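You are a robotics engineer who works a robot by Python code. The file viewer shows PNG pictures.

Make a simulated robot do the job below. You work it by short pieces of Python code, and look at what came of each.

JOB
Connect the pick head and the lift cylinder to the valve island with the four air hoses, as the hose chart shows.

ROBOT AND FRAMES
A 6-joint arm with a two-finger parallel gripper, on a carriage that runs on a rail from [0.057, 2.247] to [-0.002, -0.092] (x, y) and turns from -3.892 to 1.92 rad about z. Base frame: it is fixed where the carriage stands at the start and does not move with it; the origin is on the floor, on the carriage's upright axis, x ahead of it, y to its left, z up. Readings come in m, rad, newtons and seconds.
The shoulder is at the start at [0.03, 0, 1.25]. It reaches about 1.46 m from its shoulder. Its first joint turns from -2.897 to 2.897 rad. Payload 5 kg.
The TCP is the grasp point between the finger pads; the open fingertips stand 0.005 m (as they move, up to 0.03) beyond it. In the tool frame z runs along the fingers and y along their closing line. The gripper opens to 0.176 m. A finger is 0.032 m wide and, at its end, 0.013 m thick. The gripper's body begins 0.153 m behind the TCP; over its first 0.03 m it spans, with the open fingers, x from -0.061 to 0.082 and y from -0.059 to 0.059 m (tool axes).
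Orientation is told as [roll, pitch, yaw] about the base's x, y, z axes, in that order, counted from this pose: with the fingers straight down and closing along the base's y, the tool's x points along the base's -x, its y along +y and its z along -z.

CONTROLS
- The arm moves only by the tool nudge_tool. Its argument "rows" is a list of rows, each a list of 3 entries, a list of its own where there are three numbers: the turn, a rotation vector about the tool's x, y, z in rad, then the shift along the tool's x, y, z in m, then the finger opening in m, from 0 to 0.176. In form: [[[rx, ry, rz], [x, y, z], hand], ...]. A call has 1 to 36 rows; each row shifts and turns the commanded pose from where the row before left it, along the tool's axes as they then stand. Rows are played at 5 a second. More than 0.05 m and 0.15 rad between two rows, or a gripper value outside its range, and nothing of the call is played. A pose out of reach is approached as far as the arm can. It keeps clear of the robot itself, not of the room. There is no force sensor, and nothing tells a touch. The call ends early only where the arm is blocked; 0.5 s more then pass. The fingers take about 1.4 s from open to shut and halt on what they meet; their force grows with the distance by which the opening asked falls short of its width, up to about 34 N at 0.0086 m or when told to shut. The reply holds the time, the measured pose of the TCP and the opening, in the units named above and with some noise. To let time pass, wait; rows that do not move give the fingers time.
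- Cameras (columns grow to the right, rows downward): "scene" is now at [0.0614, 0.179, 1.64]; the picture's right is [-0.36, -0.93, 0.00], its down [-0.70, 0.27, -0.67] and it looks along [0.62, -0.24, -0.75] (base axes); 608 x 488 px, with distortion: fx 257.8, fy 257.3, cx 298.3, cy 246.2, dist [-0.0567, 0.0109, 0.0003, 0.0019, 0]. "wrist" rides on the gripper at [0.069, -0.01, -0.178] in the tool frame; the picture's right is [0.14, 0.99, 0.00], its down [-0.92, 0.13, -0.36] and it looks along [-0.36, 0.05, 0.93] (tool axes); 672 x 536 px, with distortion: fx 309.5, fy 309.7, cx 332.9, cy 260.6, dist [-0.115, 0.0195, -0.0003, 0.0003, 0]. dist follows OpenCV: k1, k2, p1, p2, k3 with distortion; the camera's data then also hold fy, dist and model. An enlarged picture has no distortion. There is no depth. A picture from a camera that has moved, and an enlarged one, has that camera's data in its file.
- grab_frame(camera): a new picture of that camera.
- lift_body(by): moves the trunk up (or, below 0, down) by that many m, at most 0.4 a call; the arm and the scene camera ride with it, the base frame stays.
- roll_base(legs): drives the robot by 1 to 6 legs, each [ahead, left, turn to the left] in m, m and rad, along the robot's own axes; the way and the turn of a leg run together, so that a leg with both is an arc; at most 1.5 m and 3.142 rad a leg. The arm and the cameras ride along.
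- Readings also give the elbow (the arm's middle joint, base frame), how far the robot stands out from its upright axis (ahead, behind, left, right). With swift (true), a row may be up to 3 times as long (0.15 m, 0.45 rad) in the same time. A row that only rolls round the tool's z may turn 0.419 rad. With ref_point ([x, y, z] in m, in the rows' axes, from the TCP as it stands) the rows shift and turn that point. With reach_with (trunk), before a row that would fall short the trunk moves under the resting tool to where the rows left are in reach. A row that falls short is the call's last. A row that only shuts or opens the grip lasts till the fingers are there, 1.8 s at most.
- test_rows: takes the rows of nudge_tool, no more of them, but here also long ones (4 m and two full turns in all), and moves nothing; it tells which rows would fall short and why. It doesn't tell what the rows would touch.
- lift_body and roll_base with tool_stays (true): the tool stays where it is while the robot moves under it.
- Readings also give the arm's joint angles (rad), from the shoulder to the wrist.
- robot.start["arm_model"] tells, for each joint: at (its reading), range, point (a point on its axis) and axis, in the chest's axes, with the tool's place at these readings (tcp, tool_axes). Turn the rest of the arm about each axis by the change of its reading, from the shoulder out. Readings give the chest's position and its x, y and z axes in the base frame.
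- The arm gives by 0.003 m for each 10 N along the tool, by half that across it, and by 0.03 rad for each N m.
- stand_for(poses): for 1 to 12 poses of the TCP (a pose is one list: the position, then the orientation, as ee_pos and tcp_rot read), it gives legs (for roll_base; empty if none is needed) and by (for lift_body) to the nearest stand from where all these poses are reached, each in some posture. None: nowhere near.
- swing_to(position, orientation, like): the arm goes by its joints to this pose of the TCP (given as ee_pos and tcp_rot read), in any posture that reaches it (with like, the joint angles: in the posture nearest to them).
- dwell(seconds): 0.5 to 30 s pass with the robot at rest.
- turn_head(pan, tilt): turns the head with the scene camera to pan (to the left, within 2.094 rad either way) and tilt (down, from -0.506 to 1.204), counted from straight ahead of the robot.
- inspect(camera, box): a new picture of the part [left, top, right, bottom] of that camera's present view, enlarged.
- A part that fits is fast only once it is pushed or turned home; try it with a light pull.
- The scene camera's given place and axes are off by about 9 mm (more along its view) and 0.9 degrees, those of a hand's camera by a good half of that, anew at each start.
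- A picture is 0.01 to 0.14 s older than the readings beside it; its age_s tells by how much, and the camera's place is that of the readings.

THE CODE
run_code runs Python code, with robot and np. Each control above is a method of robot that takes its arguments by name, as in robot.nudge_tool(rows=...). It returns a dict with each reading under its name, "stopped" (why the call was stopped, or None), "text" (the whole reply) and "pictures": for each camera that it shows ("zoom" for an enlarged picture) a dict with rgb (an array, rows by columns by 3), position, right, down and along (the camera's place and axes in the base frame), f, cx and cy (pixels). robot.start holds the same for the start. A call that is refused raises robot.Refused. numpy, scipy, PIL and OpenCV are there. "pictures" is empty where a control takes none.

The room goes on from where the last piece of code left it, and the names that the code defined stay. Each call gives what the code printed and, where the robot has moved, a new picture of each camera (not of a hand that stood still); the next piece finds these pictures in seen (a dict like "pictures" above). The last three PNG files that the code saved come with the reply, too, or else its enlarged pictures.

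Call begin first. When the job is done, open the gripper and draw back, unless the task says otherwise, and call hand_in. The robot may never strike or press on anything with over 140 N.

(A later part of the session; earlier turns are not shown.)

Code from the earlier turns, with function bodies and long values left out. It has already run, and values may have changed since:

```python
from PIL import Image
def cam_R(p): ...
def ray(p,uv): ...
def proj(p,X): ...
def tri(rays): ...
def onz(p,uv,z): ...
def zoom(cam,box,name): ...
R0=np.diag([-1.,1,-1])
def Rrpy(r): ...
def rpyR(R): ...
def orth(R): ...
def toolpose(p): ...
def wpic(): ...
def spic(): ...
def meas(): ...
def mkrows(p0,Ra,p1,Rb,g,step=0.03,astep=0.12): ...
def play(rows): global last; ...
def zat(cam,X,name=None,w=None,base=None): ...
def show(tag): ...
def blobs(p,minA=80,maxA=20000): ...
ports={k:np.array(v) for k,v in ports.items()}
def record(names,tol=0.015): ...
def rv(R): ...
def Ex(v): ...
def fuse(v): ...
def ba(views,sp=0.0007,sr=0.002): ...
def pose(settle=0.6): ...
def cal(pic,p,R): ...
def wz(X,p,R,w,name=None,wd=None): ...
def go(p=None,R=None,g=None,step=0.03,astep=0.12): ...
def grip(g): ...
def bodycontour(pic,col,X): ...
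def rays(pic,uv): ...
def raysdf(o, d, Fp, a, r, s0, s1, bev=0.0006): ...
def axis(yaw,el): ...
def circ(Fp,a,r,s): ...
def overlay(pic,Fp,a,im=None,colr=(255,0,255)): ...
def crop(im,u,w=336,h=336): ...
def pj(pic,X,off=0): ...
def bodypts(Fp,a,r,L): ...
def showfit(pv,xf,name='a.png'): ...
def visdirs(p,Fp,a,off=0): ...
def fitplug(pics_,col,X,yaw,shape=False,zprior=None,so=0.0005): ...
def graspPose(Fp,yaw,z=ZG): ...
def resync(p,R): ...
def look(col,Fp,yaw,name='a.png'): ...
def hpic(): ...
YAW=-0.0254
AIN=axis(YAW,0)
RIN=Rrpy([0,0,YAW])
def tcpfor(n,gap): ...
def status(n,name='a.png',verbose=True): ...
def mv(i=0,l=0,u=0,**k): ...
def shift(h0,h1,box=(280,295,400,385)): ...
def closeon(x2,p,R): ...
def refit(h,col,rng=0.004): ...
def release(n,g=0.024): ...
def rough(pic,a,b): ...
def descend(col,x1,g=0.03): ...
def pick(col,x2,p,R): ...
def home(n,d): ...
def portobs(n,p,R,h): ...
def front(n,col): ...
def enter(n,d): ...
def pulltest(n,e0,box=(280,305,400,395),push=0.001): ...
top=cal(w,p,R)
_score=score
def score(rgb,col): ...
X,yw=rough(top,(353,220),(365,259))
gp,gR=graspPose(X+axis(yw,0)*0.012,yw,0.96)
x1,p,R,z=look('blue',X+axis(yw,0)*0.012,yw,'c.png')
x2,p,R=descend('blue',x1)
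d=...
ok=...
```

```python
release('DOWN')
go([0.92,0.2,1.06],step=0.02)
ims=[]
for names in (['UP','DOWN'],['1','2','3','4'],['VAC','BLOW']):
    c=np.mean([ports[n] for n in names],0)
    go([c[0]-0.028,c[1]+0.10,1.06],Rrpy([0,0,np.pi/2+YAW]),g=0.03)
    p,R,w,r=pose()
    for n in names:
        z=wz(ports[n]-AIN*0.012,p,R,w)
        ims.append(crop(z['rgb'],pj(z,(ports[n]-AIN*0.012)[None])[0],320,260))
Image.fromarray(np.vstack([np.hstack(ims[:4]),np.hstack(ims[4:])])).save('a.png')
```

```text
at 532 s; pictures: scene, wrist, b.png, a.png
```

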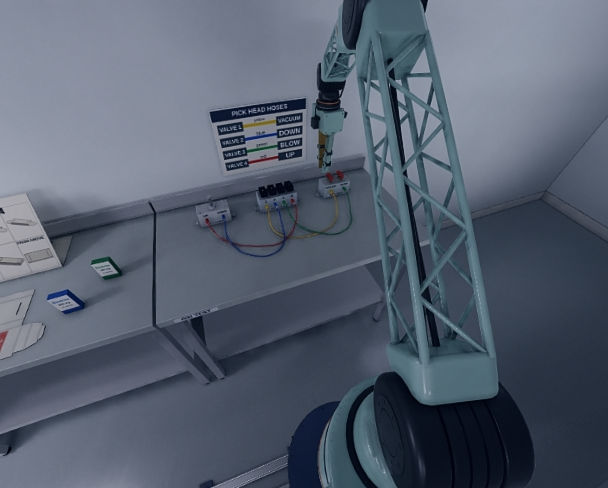

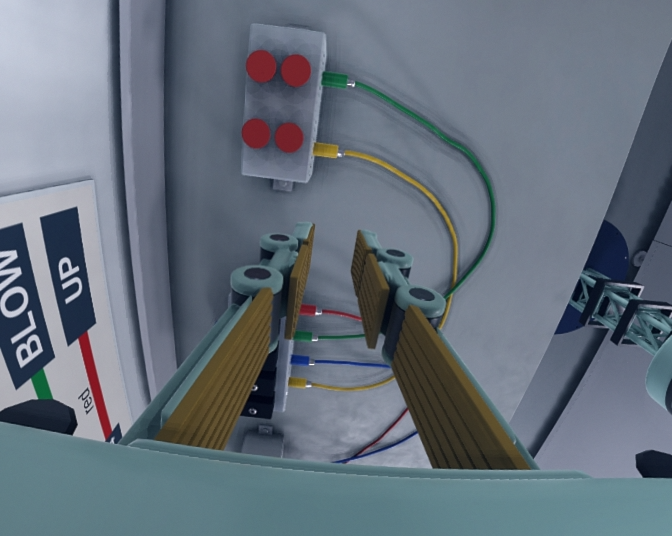

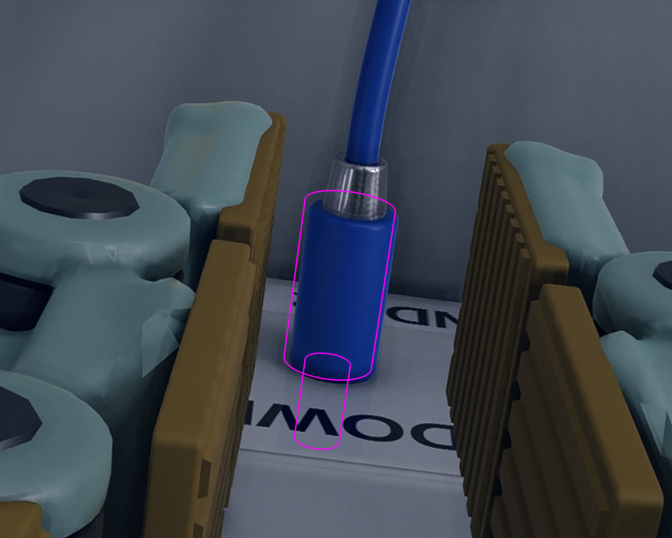

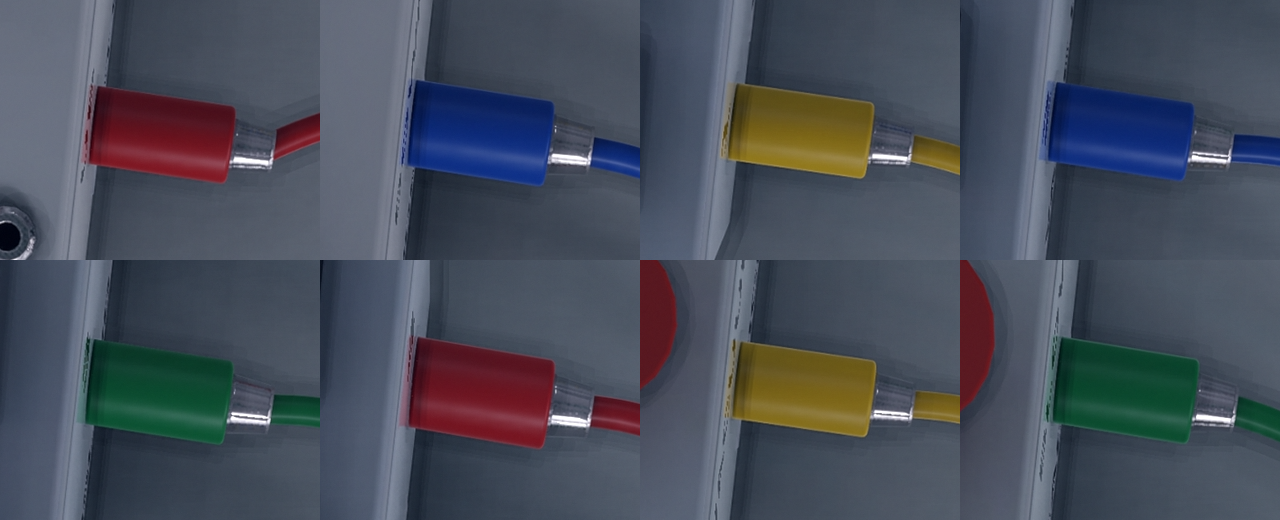

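```python
go([0.80,-0.32,1.15],Rrpy([0,0,0.6]))
go([0.45,-0.52,1.2],R0,g=0.176)
r=robot.dwell(seconds=3);print(r['text'])
zoom('scene',[185,90,385,270],'a.png');zoom('scene',[185,170,365,270],'b.png')
```

```text
t: 540.1
ee_pos: [0.4511, -0.5198, 1.208]
tcp_rot: [-0.004, -0.003, 0.0]
finger_gap: 0.1759
joint angles: [0.888, 0.4, 0.0, 1.927, 0.0, 0.81, -0.888]
elbow: [0.2158, -0.2296, 1.8319]
trunk travel left (down, up): [-0.217, 0.133]
robot x, y, heading: [0.0026, 0.0032, 0.002]
stands out: [0.521, 0.247, 2.481, 0.639]
chest position: [0.0007, 0.0002, 1.2504]
chest axes: [[1.0, 0.0, 0.0], [0.0, 1.0, 0.0], [0.0, 0.0, 1.0]]
head pan, tilt: [-0.365, 0.841]
at 540 s; pictures: scene, wrist, a.png, b.png
```

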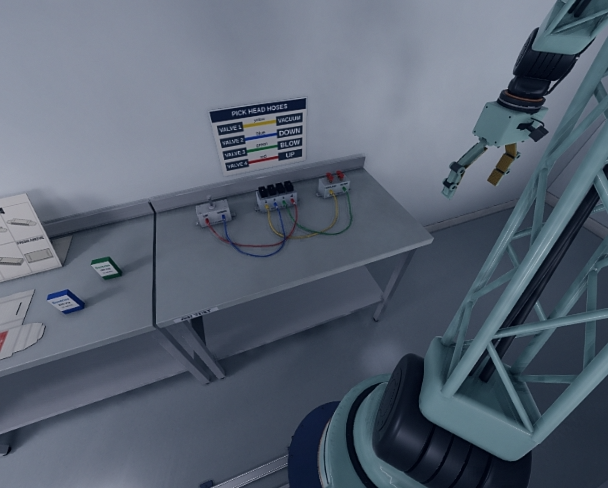

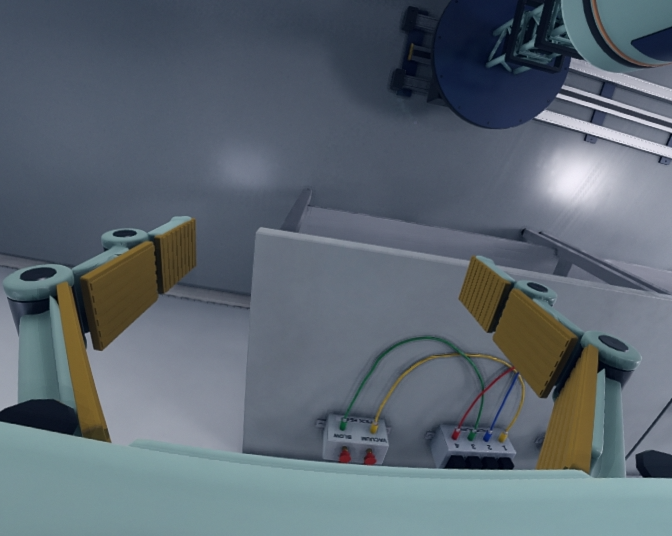

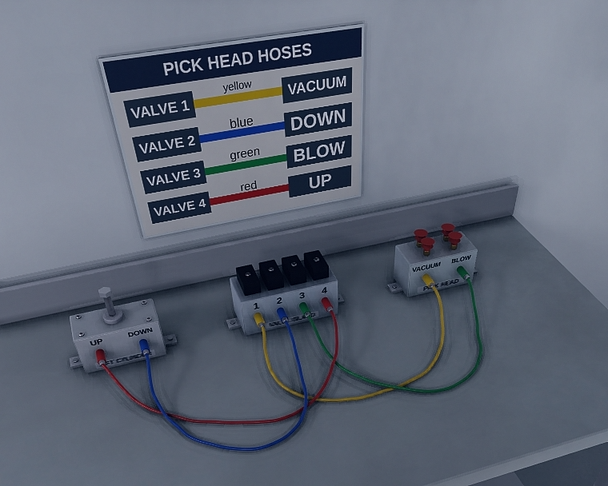

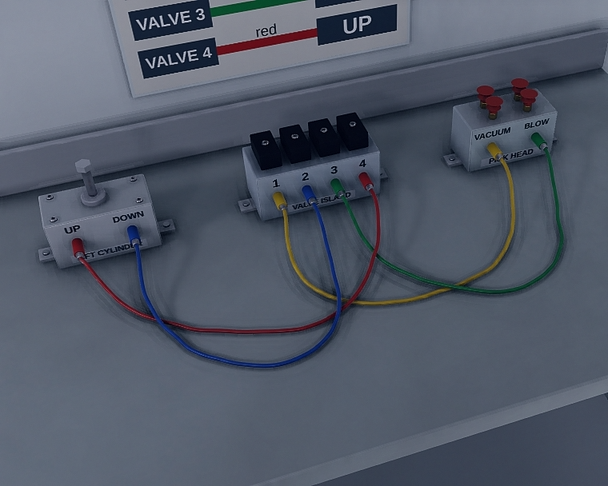

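Request:
hand_in()

```text
Handed in.
```

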